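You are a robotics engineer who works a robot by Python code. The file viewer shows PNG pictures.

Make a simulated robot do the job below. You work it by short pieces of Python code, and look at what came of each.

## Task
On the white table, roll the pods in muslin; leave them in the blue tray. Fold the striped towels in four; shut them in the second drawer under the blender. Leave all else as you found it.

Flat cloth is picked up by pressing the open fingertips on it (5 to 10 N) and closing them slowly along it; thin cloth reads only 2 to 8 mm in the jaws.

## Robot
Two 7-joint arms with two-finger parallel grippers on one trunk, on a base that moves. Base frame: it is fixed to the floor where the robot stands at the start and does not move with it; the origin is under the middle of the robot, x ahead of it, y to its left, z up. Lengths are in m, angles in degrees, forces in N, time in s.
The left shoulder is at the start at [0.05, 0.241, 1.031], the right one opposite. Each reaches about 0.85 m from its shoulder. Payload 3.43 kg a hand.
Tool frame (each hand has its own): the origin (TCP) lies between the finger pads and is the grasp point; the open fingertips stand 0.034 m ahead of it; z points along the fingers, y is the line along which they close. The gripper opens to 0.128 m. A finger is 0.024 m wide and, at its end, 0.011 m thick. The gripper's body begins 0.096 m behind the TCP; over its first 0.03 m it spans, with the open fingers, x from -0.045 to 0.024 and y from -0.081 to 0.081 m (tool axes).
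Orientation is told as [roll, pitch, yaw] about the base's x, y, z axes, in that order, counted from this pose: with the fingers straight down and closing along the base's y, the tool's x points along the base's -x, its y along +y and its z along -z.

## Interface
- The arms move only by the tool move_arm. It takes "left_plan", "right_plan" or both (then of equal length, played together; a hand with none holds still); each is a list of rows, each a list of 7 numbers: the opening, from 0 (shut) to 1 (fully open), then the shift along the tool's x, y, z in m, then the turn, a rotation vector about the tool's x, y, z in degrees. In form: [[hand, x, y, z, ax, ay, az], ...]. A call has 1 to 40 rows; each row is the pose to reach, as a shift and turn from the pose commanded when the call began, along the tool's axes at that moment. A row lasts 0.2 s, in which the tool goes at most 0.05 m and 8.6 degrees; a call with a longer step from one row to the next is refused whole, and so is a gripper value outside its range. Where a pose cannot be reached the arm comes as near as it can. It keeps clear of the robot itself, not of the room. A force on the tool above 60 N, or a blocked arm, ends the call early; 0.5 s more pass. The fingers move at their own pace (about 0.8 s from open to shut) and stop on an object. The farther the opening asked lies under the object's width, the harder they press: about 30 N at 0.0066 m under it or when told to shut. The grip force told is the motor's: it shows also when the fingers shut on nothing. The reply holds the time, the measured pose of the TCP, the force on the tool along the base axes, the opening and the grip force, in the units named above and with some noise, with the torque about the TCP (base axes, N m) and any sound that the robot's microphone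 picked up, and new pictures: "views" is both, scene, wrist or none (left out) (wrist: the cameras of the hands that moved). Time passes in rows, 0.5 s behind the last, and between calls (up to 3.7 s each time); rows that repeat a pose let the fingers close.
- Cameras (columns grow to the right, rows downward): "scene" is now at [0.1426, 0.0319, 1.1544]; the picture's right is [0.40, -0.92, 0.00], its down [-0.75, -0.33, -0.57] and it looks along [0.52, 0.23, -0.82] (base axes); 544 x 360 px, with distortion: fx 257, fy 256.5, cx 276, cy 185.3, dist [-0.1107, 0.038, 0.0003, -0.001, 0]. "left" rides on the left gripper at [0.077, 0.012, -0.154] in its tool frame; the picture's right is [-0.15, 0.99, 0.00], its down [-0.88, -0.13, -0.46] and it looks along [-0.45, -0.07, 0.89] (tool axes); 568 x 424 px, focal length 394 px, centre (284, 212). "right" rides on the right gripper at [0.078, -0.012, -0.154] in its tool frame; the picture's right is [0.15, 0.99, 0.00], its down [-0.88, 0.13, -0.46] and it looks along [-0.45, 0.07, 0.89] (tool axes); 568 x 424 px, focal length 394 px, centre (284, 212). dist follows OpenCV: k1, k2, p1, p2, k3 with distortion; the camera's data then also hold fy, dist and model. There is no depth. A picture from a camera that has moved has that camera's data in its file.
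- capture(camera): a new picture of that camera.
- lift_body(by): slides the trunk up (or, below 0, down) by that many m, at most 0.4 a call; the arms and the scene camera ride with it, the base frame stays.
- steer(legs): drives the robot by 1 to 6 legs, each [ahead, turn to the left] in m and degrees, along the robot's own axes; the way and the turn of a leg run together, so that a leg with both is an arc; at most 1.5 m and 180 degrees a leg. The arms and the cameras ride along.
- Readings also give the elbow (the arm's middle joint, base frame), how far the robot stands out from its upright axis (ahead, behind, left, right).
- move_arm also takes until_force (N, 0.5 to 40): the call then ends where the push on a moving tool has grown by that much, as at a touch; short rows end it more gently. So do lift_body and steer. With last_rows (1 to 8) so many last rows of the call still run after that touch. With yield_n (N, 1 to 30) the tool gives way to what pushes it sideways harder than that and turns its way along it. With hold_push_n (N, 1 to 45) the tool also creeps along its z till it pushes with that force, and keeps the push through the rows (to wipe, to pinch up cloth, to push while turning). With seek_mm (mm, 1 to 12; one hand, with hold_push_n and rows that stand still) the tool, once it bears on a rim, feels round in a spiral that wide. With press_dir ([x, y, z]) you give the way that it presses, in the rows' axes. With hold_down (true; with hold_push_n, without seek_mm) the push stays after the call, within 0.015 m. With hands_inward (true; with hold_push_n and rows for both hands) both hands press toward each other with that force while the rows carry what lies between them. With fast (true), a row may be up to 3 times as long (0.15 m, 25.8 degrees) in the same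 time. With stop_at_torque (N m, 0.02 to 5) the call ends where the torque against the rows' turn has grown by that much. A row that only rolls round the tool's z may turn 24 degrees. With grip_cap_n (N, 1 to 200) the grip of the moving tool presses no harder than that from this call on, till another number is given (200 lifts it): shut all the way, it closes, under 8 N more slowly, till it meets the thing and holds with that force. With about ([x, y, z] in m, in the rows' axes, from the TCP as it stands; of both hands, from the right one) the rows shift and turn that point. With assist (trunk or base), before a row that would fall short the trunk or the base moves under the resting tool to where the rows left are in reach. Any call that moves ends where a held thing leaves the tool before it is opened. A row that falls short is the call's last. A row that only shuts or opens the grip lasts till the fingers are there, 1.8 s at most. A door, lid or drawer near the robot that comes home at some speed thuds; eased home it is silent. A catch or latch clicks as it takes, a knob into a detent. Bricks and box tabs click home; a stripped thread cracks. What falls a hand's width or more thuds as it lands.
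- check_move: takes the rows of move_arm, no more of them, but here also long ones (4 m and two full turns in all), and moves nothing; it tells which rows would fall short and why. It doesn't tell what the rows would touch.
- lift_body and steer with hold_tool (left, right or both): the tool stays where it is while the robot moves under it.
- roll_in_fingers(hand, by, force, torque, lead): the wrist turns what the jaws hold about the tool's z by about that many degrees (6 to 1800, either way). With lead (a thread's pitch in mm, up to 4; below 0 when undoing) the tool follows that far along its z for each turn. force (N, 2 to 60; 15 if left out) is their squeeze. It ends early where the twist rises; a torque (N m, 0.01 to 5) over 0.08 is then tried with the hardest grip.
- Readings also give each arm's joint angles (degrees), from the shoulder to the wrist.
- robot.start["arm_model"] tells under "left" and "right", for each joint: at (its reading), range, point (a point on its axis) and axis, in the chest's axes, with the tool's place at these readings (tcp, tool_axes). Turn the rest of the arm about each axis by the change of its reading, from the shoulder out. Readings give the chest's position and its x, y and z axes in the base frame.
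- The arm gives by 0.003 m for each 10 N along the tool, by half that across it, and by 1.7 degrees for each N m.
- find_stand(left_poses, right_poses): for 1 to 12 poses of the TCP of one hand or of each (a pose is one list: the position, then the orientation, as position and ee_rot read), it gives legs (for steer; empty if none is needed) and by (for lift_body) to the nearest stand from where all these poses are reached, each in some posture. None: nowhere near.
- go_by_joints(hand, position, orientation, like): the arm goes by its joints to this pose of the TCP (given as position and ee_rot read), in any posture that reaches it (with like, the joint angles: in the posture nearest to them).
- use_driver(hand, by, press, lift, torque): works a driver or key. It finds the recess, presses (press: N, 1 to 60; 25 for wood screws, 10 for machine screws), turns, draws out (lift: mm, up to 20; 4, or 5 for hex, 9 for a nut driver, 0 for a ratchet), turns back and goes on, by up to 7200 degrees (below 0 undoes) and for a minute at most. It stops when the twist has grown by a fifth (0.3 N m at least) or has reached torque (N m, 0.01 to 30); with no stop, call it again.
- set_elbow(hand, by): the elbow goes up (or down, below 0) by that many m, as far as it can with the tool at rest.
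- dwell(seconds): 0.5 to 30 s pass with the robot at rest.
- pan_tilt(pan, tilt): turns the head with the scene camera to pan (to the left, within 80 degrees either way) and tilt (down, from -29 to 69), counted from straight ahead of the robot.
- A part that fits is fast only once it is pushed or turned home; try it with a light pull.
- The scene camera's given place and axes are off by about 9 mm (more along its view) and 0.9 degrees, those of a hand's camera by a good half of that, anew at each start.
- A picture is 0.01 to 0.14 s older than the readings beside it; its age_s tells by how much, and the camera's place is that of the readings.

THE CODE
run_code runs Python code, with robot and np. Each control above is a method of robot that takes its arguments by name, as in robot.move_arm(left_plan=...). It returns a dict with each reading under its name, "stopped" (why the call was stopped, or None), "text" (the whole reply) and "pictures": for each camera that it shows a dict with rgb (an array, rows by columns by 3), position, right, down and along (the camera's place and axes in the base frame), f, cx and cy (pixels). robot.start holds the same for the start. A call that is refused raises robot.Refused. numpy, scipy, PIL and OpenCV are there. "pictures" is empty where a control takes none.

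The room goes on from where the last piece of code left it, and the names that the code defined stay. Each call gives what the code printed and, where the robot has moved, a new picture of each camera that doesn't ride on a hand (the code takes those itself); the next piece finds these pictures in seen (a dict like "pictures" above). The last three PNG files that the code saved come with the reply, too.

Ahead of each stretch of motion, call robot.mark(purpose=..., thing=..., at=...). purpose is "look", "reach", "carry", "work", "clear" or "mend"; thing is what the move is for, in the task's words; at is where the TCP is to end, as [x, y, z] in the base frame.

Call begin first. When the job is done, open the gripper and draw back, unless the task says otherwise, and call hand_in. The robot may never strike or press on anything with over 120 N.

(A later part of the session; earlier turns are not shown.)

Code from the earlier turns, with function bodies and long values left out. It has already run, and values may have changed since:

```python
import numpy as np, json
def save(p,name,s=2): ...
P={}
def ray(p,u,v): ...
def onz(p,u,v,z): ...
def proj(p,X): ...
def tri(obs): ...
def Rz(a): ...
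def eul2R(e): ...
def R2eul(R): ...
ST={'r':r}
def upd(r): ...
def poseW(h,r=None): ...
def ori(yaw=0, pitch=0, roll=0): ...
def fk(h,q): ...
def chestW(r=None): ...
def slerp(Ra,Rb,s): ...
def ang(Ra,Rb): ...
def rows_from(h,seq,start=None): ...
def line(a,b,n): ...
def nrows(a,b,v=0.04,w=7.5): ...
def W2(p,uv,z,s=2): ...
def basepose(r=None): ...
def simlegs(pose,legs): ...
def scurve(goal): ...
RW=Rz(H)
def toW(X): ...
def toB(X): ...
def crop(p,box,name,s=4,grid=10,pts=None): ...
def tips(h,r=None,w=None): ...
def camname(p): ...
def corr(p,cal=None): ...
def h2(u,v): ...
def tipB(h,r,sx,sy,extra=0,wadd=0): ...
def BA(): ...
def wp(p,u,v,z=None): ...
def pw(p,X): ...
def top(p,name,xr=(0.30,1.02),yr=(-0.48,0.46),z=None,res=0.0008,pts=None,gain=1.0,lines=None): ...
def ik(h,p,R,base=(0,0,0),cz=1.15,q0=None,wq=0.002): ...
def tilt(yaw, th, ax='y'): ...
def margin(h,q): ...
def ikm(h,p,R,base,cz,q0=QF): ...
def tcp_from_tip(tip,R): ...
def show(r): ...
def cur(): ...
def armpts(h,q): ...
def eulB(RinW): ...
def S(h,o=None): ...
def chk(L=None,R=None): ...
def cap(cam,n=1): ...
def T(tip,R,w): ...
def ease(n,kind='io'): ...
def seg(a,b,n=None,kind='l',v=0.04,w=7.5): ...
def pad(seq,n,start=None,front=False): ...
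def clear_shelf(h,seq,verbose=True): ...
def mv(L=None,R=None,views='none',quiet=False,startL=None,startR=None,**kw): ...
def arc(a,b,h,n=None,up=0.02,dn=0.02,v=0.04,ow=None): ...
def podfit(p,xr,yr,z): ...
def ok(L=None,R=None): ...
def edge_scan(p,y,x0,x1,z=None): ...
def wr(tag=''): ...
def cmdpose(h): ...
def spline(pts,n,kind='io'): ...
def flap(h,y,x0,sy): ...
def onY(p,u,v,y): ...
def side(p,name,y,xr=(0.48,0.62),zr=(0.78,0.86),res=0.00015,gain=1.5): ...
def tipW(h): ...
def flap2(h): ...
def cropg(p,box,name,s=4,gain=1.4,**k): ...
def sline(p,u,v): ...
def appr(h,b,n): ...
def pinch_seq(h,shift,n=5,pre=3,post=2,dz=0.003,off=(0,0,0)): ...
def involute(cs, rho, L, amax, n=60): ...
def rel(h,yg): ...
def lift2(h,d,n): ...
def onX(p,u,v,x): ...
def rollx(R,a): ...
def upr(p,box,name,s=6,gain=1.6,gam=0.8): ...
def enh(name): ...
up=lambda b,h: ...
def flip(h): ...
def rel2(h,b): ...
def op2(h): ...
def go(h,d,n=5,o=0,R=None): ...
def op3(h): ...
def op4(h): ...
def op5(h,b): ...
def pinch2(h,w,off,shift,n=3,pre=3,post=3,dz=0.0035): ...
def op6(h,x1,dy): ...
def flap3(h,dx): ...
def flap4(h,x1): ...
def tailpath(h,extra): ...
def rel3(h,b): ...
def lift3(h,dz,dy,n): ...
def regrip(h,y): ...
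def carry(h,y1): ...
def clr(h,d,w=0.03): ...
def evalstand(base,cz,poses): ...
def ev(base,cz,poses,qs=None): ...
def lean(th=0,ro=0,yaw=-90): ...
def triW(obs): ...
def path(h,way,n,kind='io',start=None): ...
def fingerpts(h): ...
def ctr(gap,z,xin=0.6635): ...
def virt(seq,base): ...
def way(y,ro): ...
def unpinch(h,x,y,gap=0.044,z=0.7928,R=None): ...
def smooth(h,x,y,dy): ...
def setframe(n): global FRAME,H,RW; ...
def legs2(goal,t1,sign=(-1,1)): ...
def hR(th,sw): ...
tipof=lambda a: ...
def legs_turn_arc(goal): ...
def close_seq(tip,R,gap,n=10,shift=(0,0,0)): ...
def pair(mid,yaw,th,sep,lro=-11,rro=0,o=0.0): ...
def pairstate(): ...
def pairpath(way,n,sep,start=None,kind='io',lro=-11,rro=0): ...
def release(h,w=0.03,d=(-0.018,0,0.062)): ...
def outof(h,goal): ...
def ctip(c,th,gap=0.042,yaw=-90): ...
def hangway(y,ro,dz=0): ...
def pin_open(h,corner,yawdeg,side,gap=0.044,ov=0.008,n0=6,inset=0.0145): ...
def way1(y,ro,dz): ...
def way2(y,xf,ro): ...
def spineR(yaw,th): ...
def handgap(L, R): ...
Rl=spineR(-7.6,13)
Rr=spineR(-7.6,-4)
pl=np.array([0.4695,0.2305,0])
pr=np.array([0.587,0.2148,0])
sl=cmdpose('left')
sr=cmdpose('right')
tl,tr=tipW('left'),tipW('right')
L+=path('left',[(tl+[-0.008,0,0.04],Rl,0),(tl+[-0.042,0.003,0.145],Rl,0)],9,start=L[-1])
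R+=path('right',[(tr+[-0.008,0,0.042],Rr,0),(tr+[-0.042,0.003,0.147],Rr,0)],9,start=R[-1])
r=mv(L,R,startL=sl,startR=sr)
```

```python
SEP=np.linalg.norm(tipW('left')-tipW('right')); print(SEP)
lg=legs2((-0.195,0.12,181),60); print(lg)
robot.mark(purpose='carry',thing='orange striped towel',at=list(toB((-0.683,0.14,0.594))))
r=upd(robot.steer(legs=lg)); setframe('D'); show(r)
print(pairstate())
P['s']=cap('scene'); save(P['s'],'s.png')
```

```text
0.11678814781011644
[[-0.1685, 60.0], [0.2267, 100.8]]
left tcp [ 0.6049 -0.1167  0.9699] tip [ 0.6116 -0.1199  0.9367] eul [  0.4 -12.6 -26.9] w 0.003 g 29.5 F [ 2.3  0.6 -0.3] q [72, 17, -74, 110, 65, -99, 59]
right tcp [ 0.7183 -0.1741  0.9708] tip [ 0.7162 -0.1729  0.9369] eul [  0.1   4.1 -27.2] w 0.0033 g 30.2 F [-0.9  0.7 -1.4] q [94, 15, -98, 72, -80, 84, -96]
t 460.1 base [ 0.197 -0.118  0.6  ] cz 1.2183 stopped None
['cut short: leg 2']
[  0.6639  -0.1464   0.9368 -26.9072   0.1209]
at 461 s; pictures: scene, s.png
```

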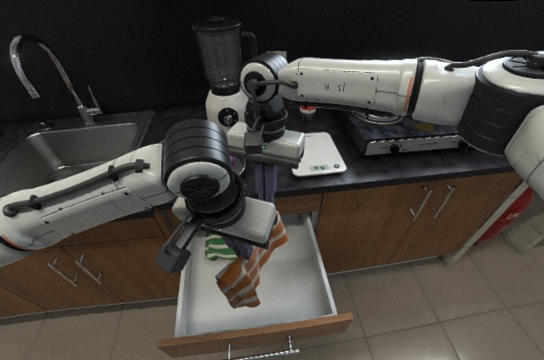

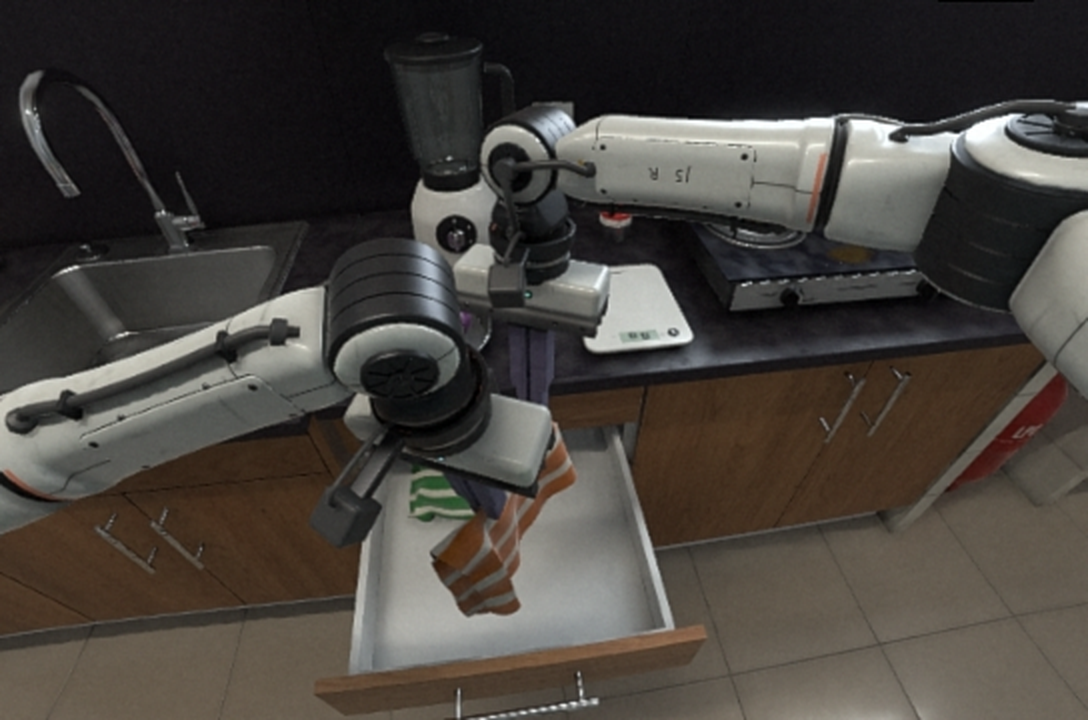

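```python
r=upd(robot.lift_body(by=-0.10)); print(r['stopped'],pairstate())
LRO,RRO=-13,4
L,R=pairpath([(0.72,-0.15,0.795,-62,12),(0.772,-0.153,0.738,-86,35),(0.797,-0.153,0.705,-91,49)],15,SEP-0.0005,lro=LRO,rro=RRO)
print(ang(L[0][1],poseW('left')[1]),ang(R[0][1],poseW('right')[1])); print(chk(L,R)); ok(L,R)
r=mv(L,R); wr(); P['s']=cap('scene'); save(P['s'],'s.png')
```

```text
None [  0.6637  -0.1464   0.8376 -26.9185   0.2273]
4.136397449991939 3.6523560170021625
every row is in reach
left tcp [ 0.7723 -0.0866  0.7261] tip [ 0.7973 -0.0946  0.7044] eul [  49.9   -8.4 -100.8] w 0.003 g 29.6 F [ 0.9 -0.4 -3.3] q [60, 25, -96, 91, 9, -52, 0]
right tcp [ 0.7704 -0.2128  0.7267] tip [ 0.796  -0.211   0.7044] eul [ 49.    2.5 -88. ] w 0.0033 g 29.9 F [1.2 0.7 0.2] q [82, 21, -125, 96, -164, 58, 27]
t 468.2 base [ 0.197 -0.118  0.6  ] cz 1.1179 stopped None
["left joints allow a turn about the tool's z of: [220.0, -200.0]", "right joints allow a turn about the tool's z of: [150.0, -220.0]"]
at 469 s; pictures: scene, wr.png, s.png
```

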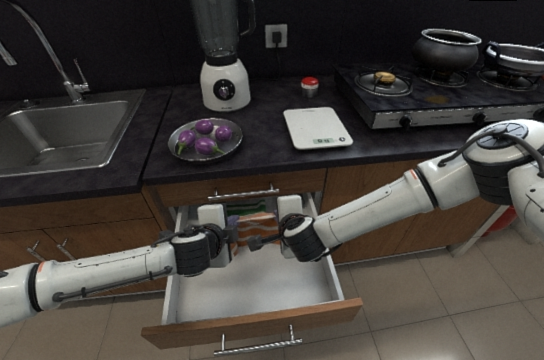

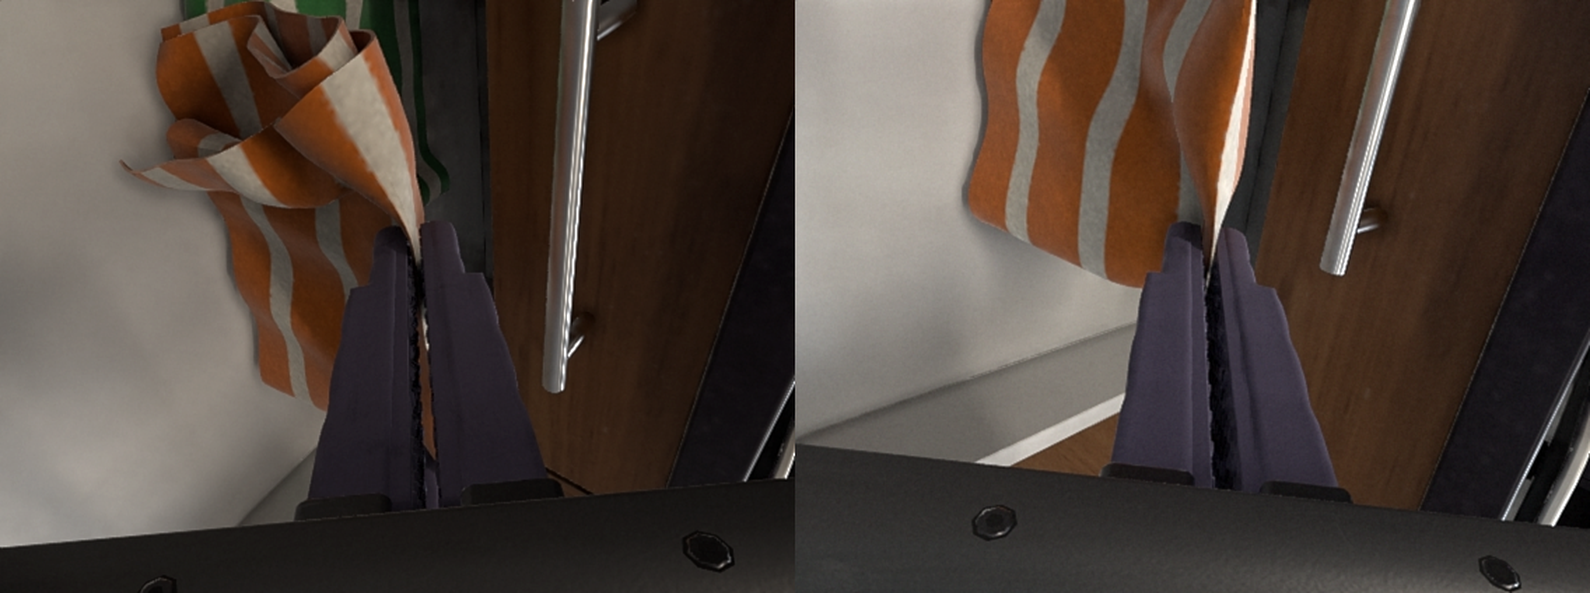

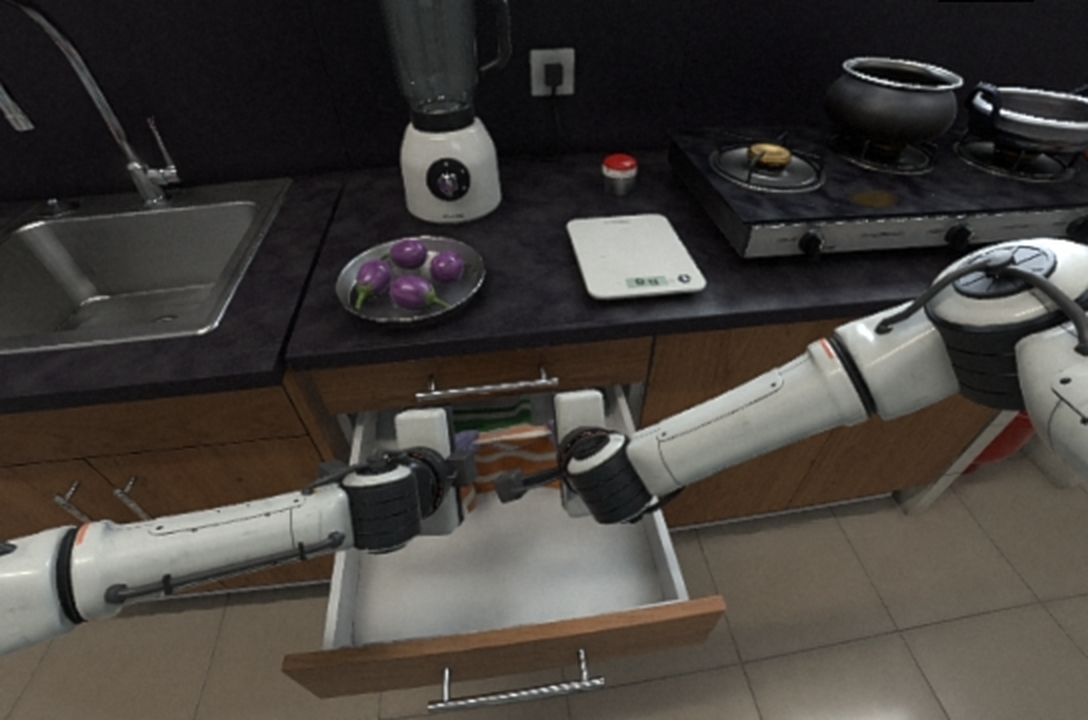

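```python
L,R=pairpath([(0.770,-0.153,0.683,-91,46),(0.735,-0.153,0.648,-91,37),(0.70,-0.153,0.613,-91,24),(0.681,-0.153,0.594,-91,15)],10,SEP-0.0005,lro=LRO,rro=RRO)
def panelgap(seq):
    out=[]
    for p,R,o in seq:
        pts=np.array([p+R@np.array([x,-0.081,z]) for x in(-0.045,0.024) for z in(-0.096,-0.126,-0.16)])
        out.append(min(np.hypot(max(q[0]-0.553,0),max(q[2]-0.68,0)) for q in pts))
    return np.round(out,3)
print(panelgap(L),panelgap(R)); ok(L,R)
r=mv(L,R); wr(); P['s']=cap('scene'); save(P['s'],'s.png')
```

```text
[0.089 0.078 0.067 0.055 0.045 0.037 0.031 0.026 0.024 0.023] [0.088 0.076 0.064 0.055 0.044 0.034 0.028 0.024 0.022 0.021]
left tcp [ 0.673  -0.0868  0.6264] tip [ 0.6814 -0.0947  0.5944] eul [ 15.3 -12.8 -94.3] w 0.003 g 29.5 F [ 2.1 -0.6  0.1] q [61, 21, -100, 83, 53, -50, -18]
right tcp [ 0.6708 -0.2136  0.627 ] tip [ 0.6797 -0.2114  0.5942] eul [ 15.1   3.9 -89.9] w 0.0033 g 29.8 F [ 1.9 -0.1  0.6] q [78, 20, -125, 88, -122, 46, 0]
t 471.9 base [ 0.197 -0.118  0.6  ] cz 1.1193 stopped None
["left joints allow a turn about the tool's z of: [180.0, -240.0]", "right joints allow a turn about the tool's z of: [220.0, -180.0]"]
at 472 s; pictures: scene, wr.png, s.png
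```

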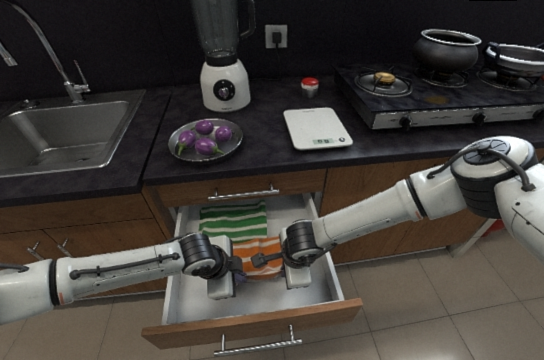

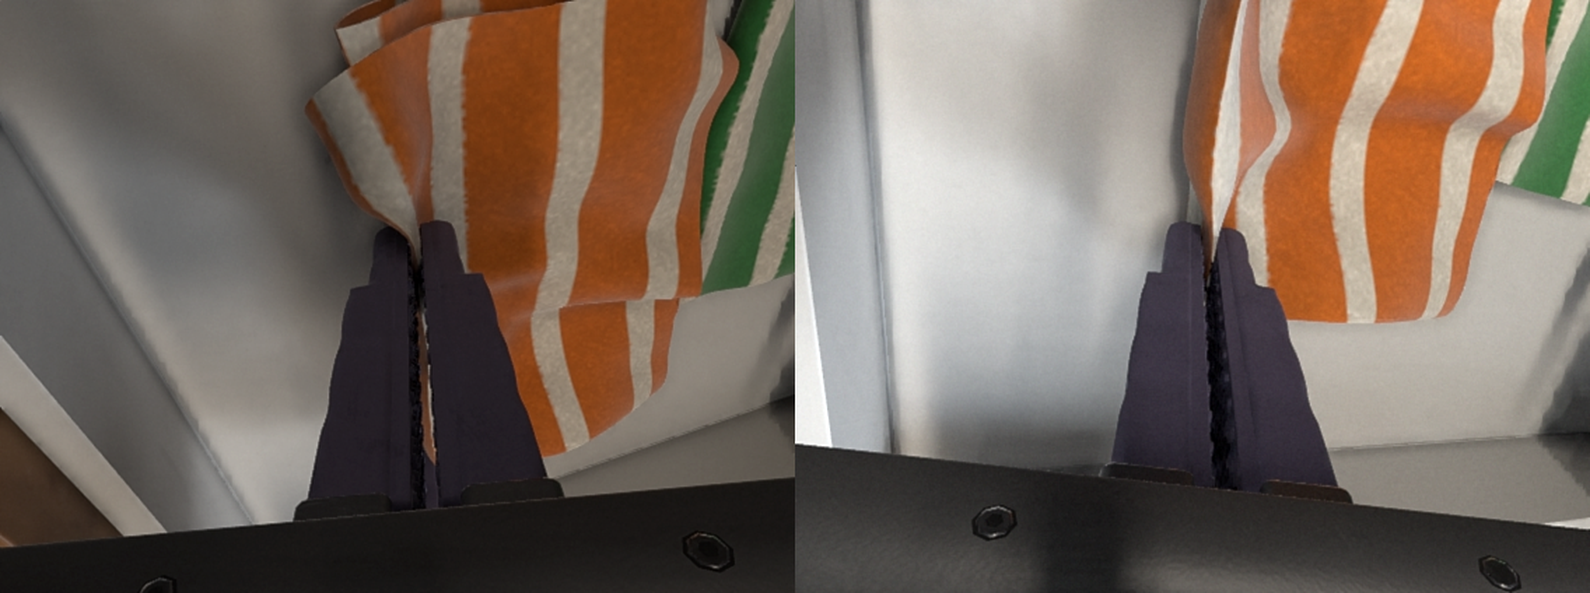

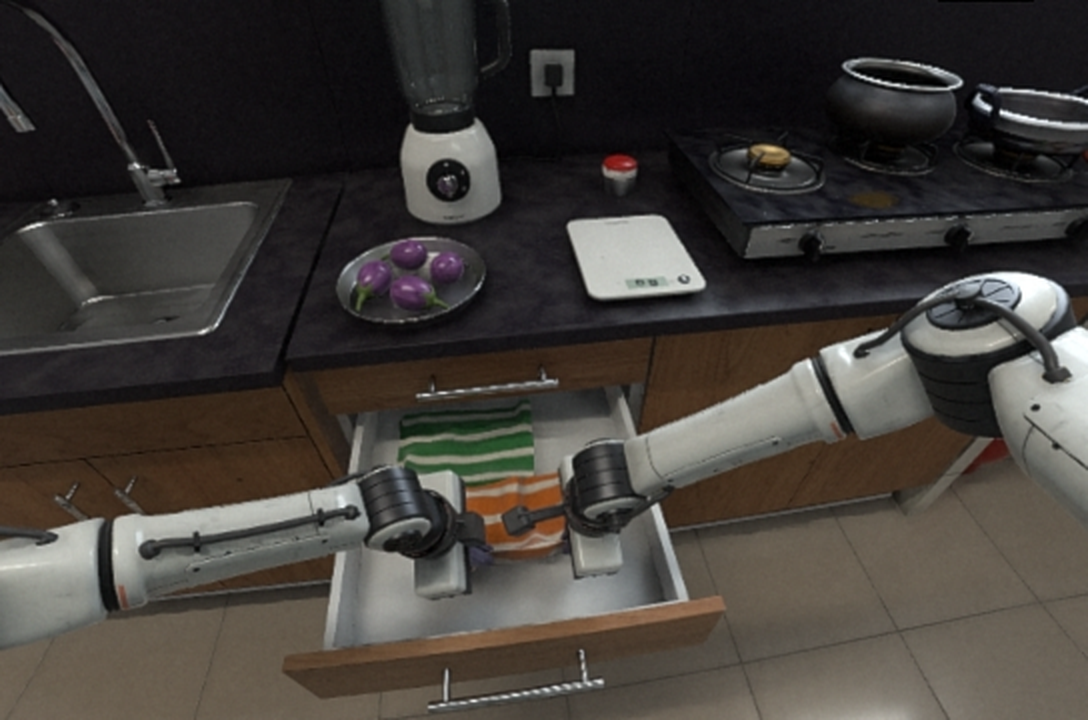

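```python
robot.mark(purpose='carry',thing='orange striped towel',at=list(toB((0.618,-0.213,0.59))))
L,R=pairpath([(0.65,-0.19,0.592,-91,10),(0.619,-0.213,0.589,-91,6)],7,SEP-0.0005,lro=LRO,rro=RRO)
print(panelgap(L),panelgap(R)); ok(L,R); r=mv(L,R,quiet=True); print(r['stopped'],r['left_contact_force'],r['right_contact_force'])
robot.mark(purpose='clear',thing='orange striped towel',at=list(toB((0.62,-0.213,0.66))))
L=release('left',0.032,(0.0,0,0.07)); R=release('right',0.032,(0.0,0,0.07)); ok(L,R); r=mv(L,R); wr(); P['s']=cap('scene'); save(P['s'],'s.png')
```

```text
[0.02  0.018 0.016 0.018 0.019 0.02  0.021] [0.021 0.02  0.021 0.023 0.025 0.026 0.026]
None [0.6, 0.8, 0.0] [1.0, 0.9, 0.3]
left tcp [ 0.6172 -0.1468  0.6922] tip [ 0.6205 -0.1545  0.6592] eul [  6.1 -12.8 -92.5] w 0.032 g 0.0 F [-0.7  0.2 -1.1] q [66, 16, -97, 91, 63, -64, -12]
right tcp [ 0.6142 -0.2733  0.6928] tip [ 0.6178 -0.2709  0.6591] eul [  6.    4.1 -90.4] w 0.0323 g 0.1 F [ 1.2  0.  -2.1] q [85, 37, -121, 106, -111, 54, -10]
t 476.7 base [ 0.197 -0.118  0.6  ] cz 1.1177 stopped None
["left joints allow a turn about the tool's z of: [170.0, -220.0]", "right joints allow a turn about the tool's z of: [190.0, -170.0]"]
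at 477 s; pictures: scene, wr.png, s.png
```

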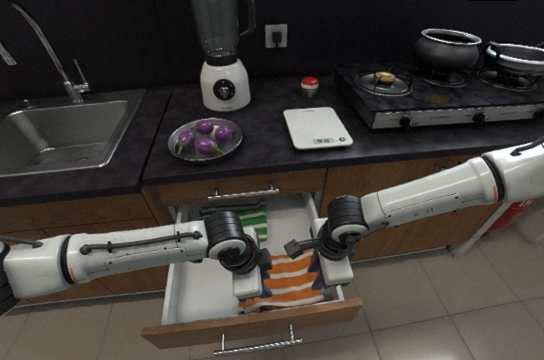

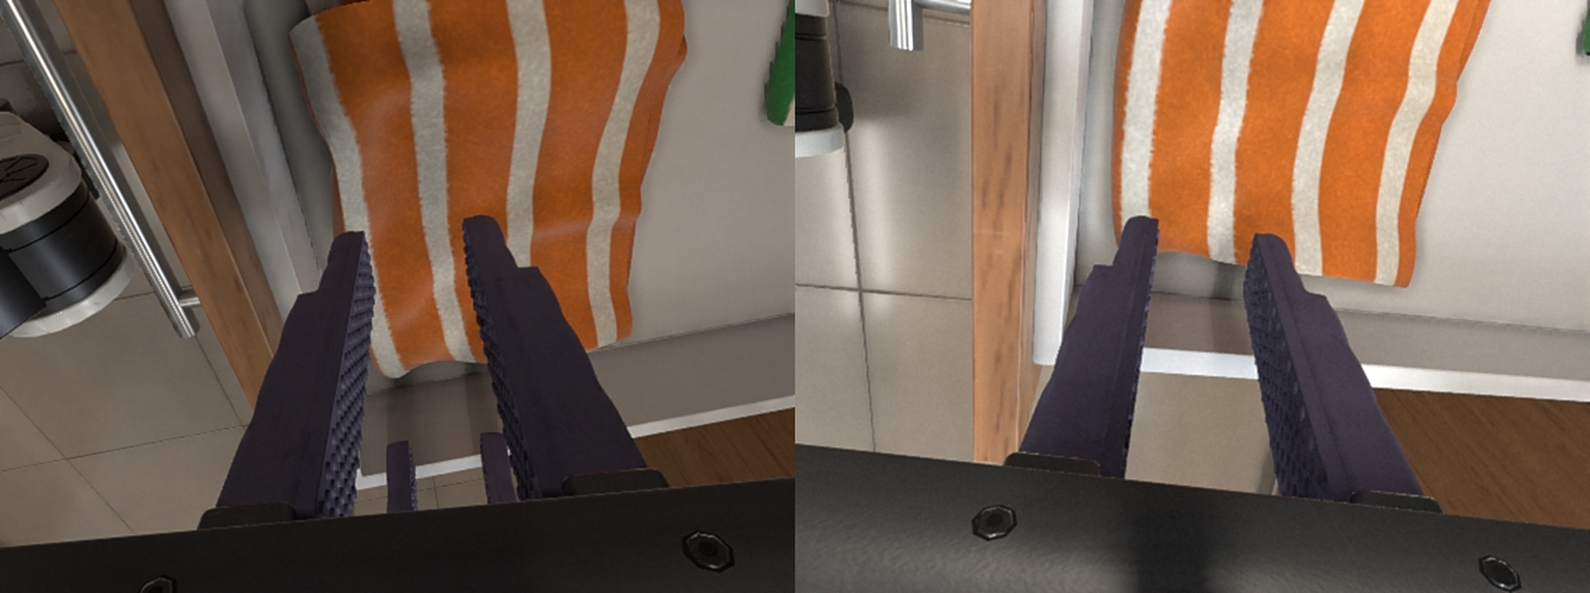

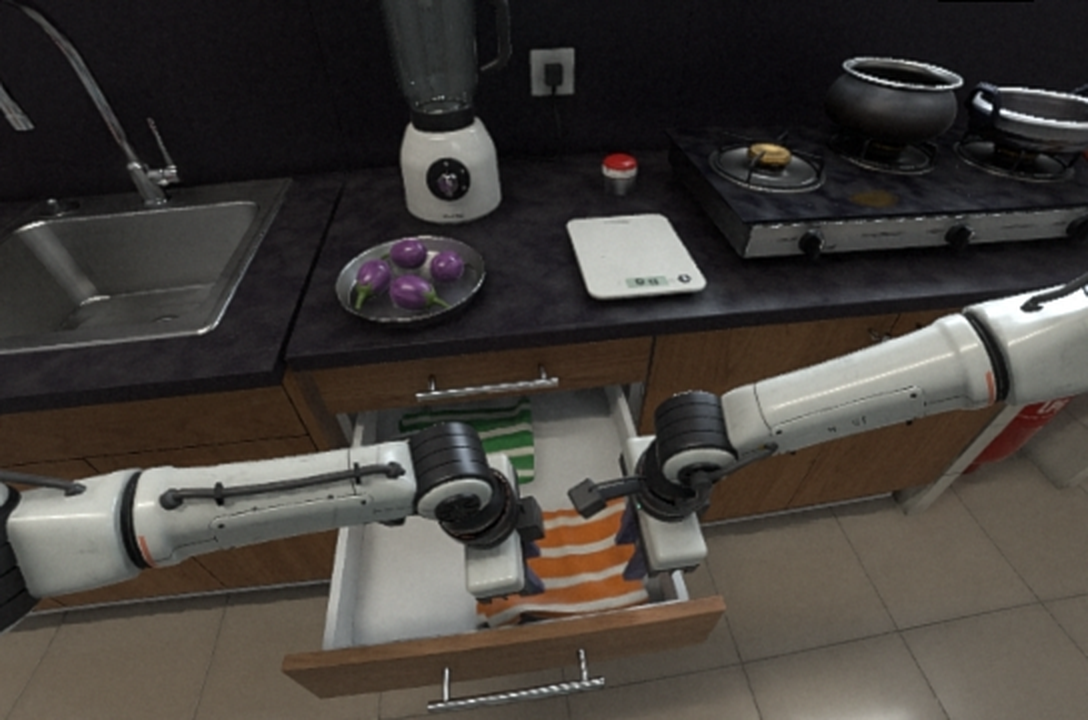

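```python
show(ST['r'])
p=cap('scene'); save(p,'s.png')
```

```text
left tcp [ 0.6172 -0.1468  0.6922] tip [ 0.6205 -0.1545  0.6592] eul [  6.1 -12.8 -92.5] w 0.032 g 0.0 F [-0.7  0.2 -1.1] q [66, 16, -97, 91, 63, -64, -12]
right tcp [ 0.6142 -0.2733  0.6928] tip [ 0.6178 -0.2709  0.6591] eul [  6.    4.1 -90.4] w 0.0323 g 0.1 F [ 1.2  0.  -2.1] q [85, 37, -121, 106, -111, 54, -10]
t 476.7 base [ 0.197 -0.118  0.6  ] cz 1.1177 stopped None
["left joints allow a turn about the tool's z of: [170.0, -220.0]", "right joints allow a turn about the tool's z of: [190.0, -170.0]"]
at 477 s; pictures: s.png
```

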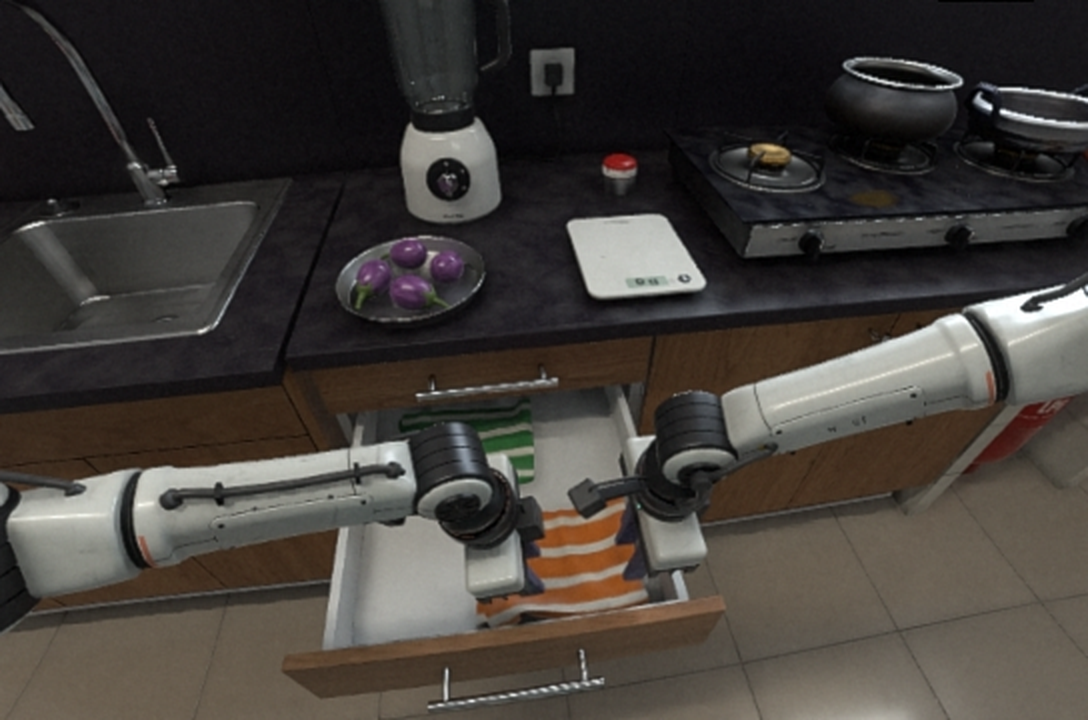

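```python
setframe('W')
for k,v in P.items():
    if v.get('cam','scene')=='scene' or v['rgb'].shape[1]==544:
        print(k, toW(v['position']).round(3), (RW.T@np.array(v['along'])).round(2))
top(P['s'],'t1.png',xr=(0.30,1.05),yr=(-0.55,0.46),gain=1.3)
save(P['s'],'s1.png')
top(P['b'],'t2.png',xr=(0.55,1.05),yr=(-0.55,0.05),res=0.0005,gain=1.3)
```

```text
a [-0.451  0.255  1.195] [ 0.05  0.86 -0.5 ]
b [-0.555  0.187  1.204] [-0.86  0.29 -0.42]
c [-0.509  0.066  1.195] [-0.44 -0.75 -0.5 ]
s0 [-0.536  0.147  1.154] [-0.57 -0.05 -0.82]
d [-0.267  0.079  1.314] [ 0.86  0.12 -0.5 ]
e [-0.222  0.137  1.305] [ 0.82  0.03 -0.57]
f [-0.222  0.137  1.305] [ 0.82  0.03 -0.57]
g [0.154 0.001 1.278] [ 0.62  0.   -0.79]
h [0.222 0.061 1.315] [ 0.46  0.1  -0.88]
s [-0.355  0.136  1.256] [-0.7   0.11 -0.71]
g1 [0.191 0.071 1.324] [ 0.51  0.26 -0.82]
d1 [-0.427  0.001  1.339] [-0.69  0.14 -0.71]
d2 [-0.221 -0.003  1.248] [-0.7   0.13 -0.71]
d3 [-0.352  0.156  1.248] [-0.69  0.17 -0.71]
at 477 s; pictures: t1.png, s1.png, t2.png
```

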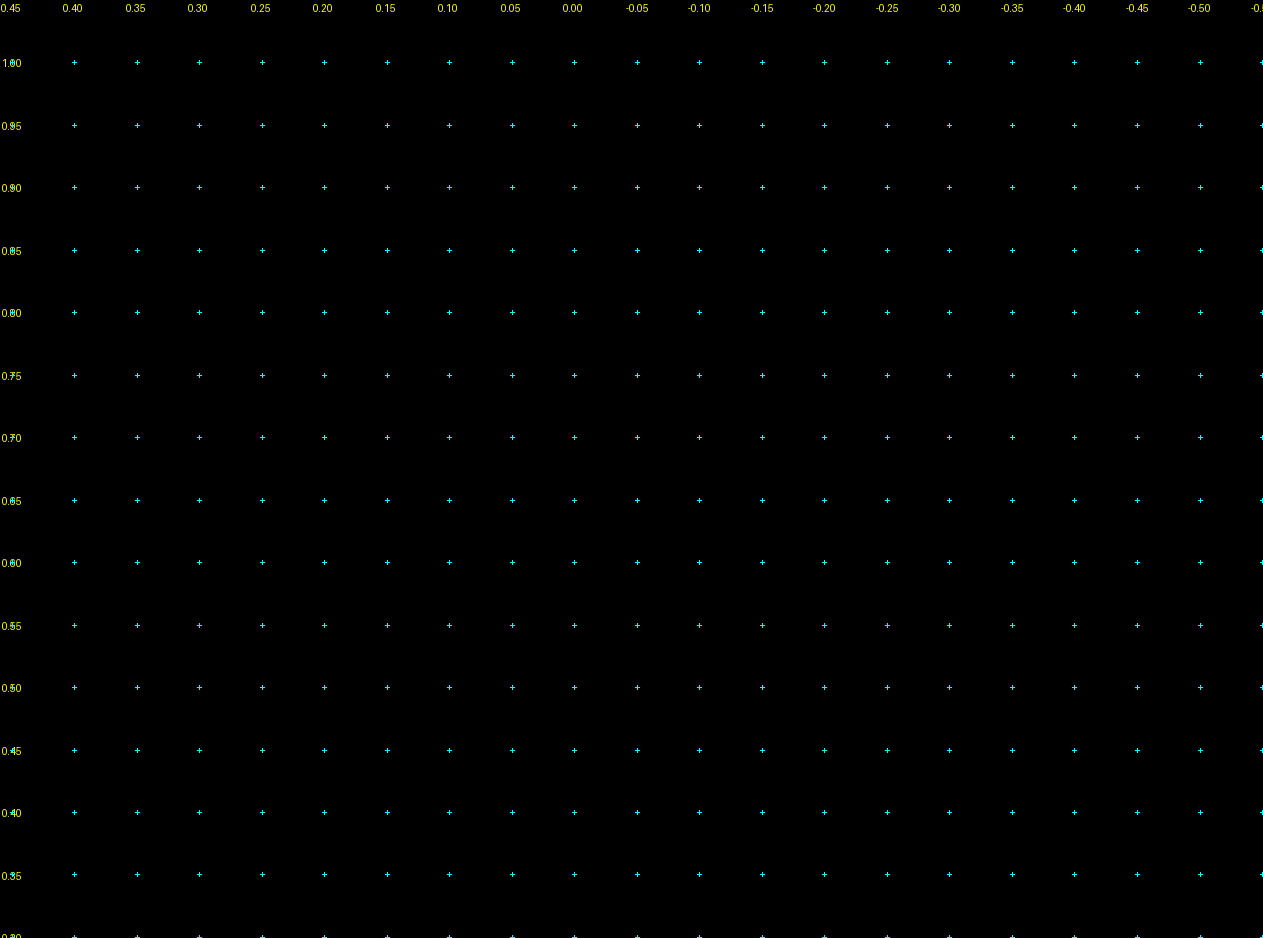

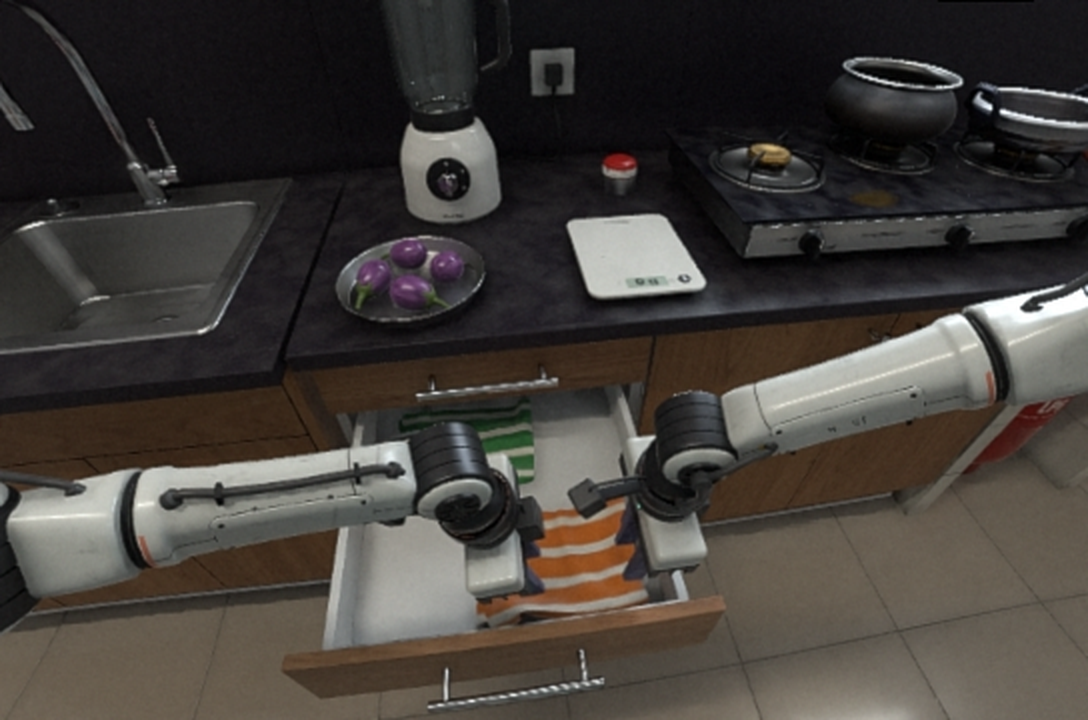

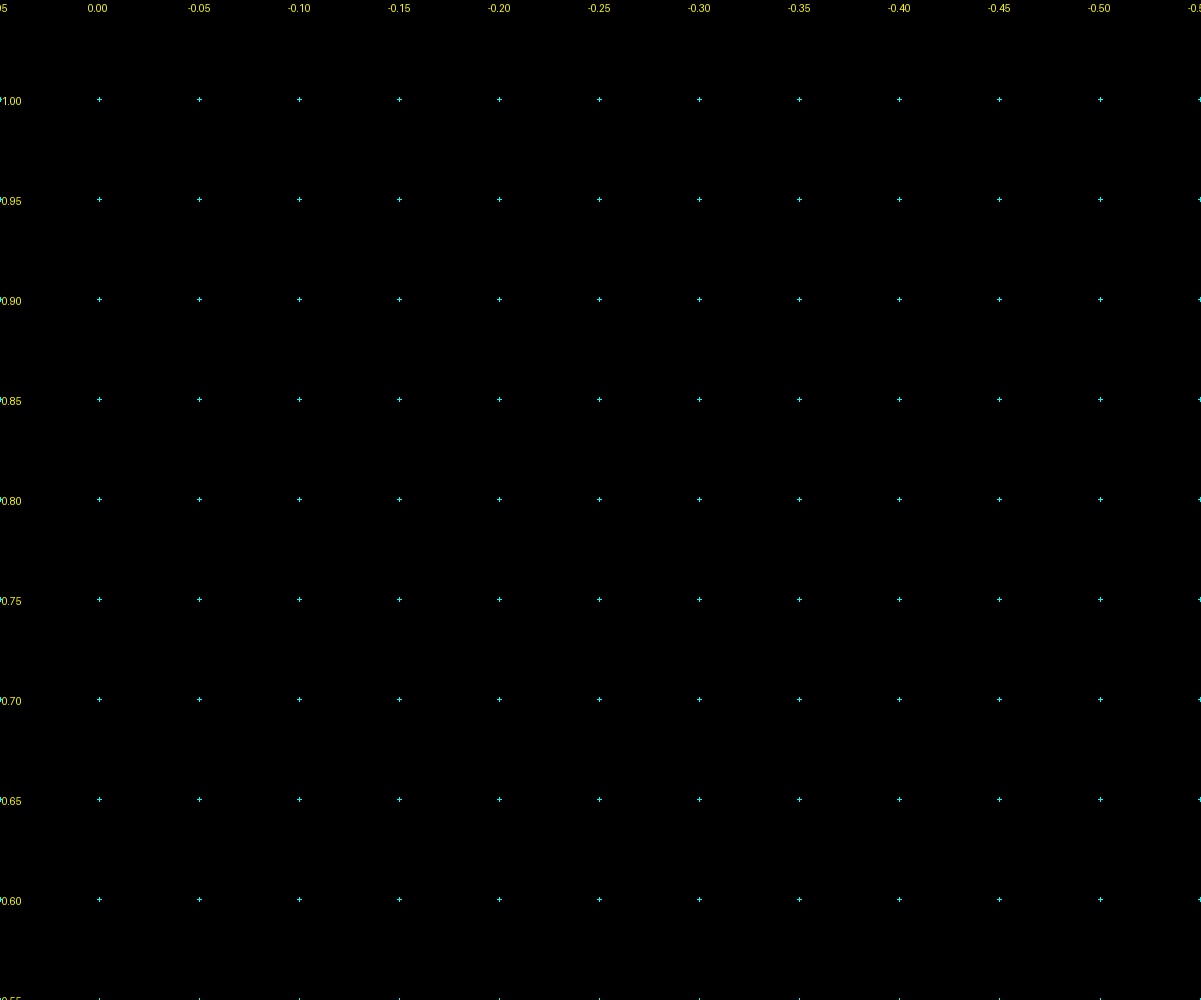

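```python
top(P['g'],'t1.png',xr=(0.30,1.05),yr=(-0.55,0.46),gain=1.3)
save(P['g'],'s1.png'); save(P['e'],'s2.png')
```

```text
at 477 s; pictures: t1.png, s1.png, s2.png
```

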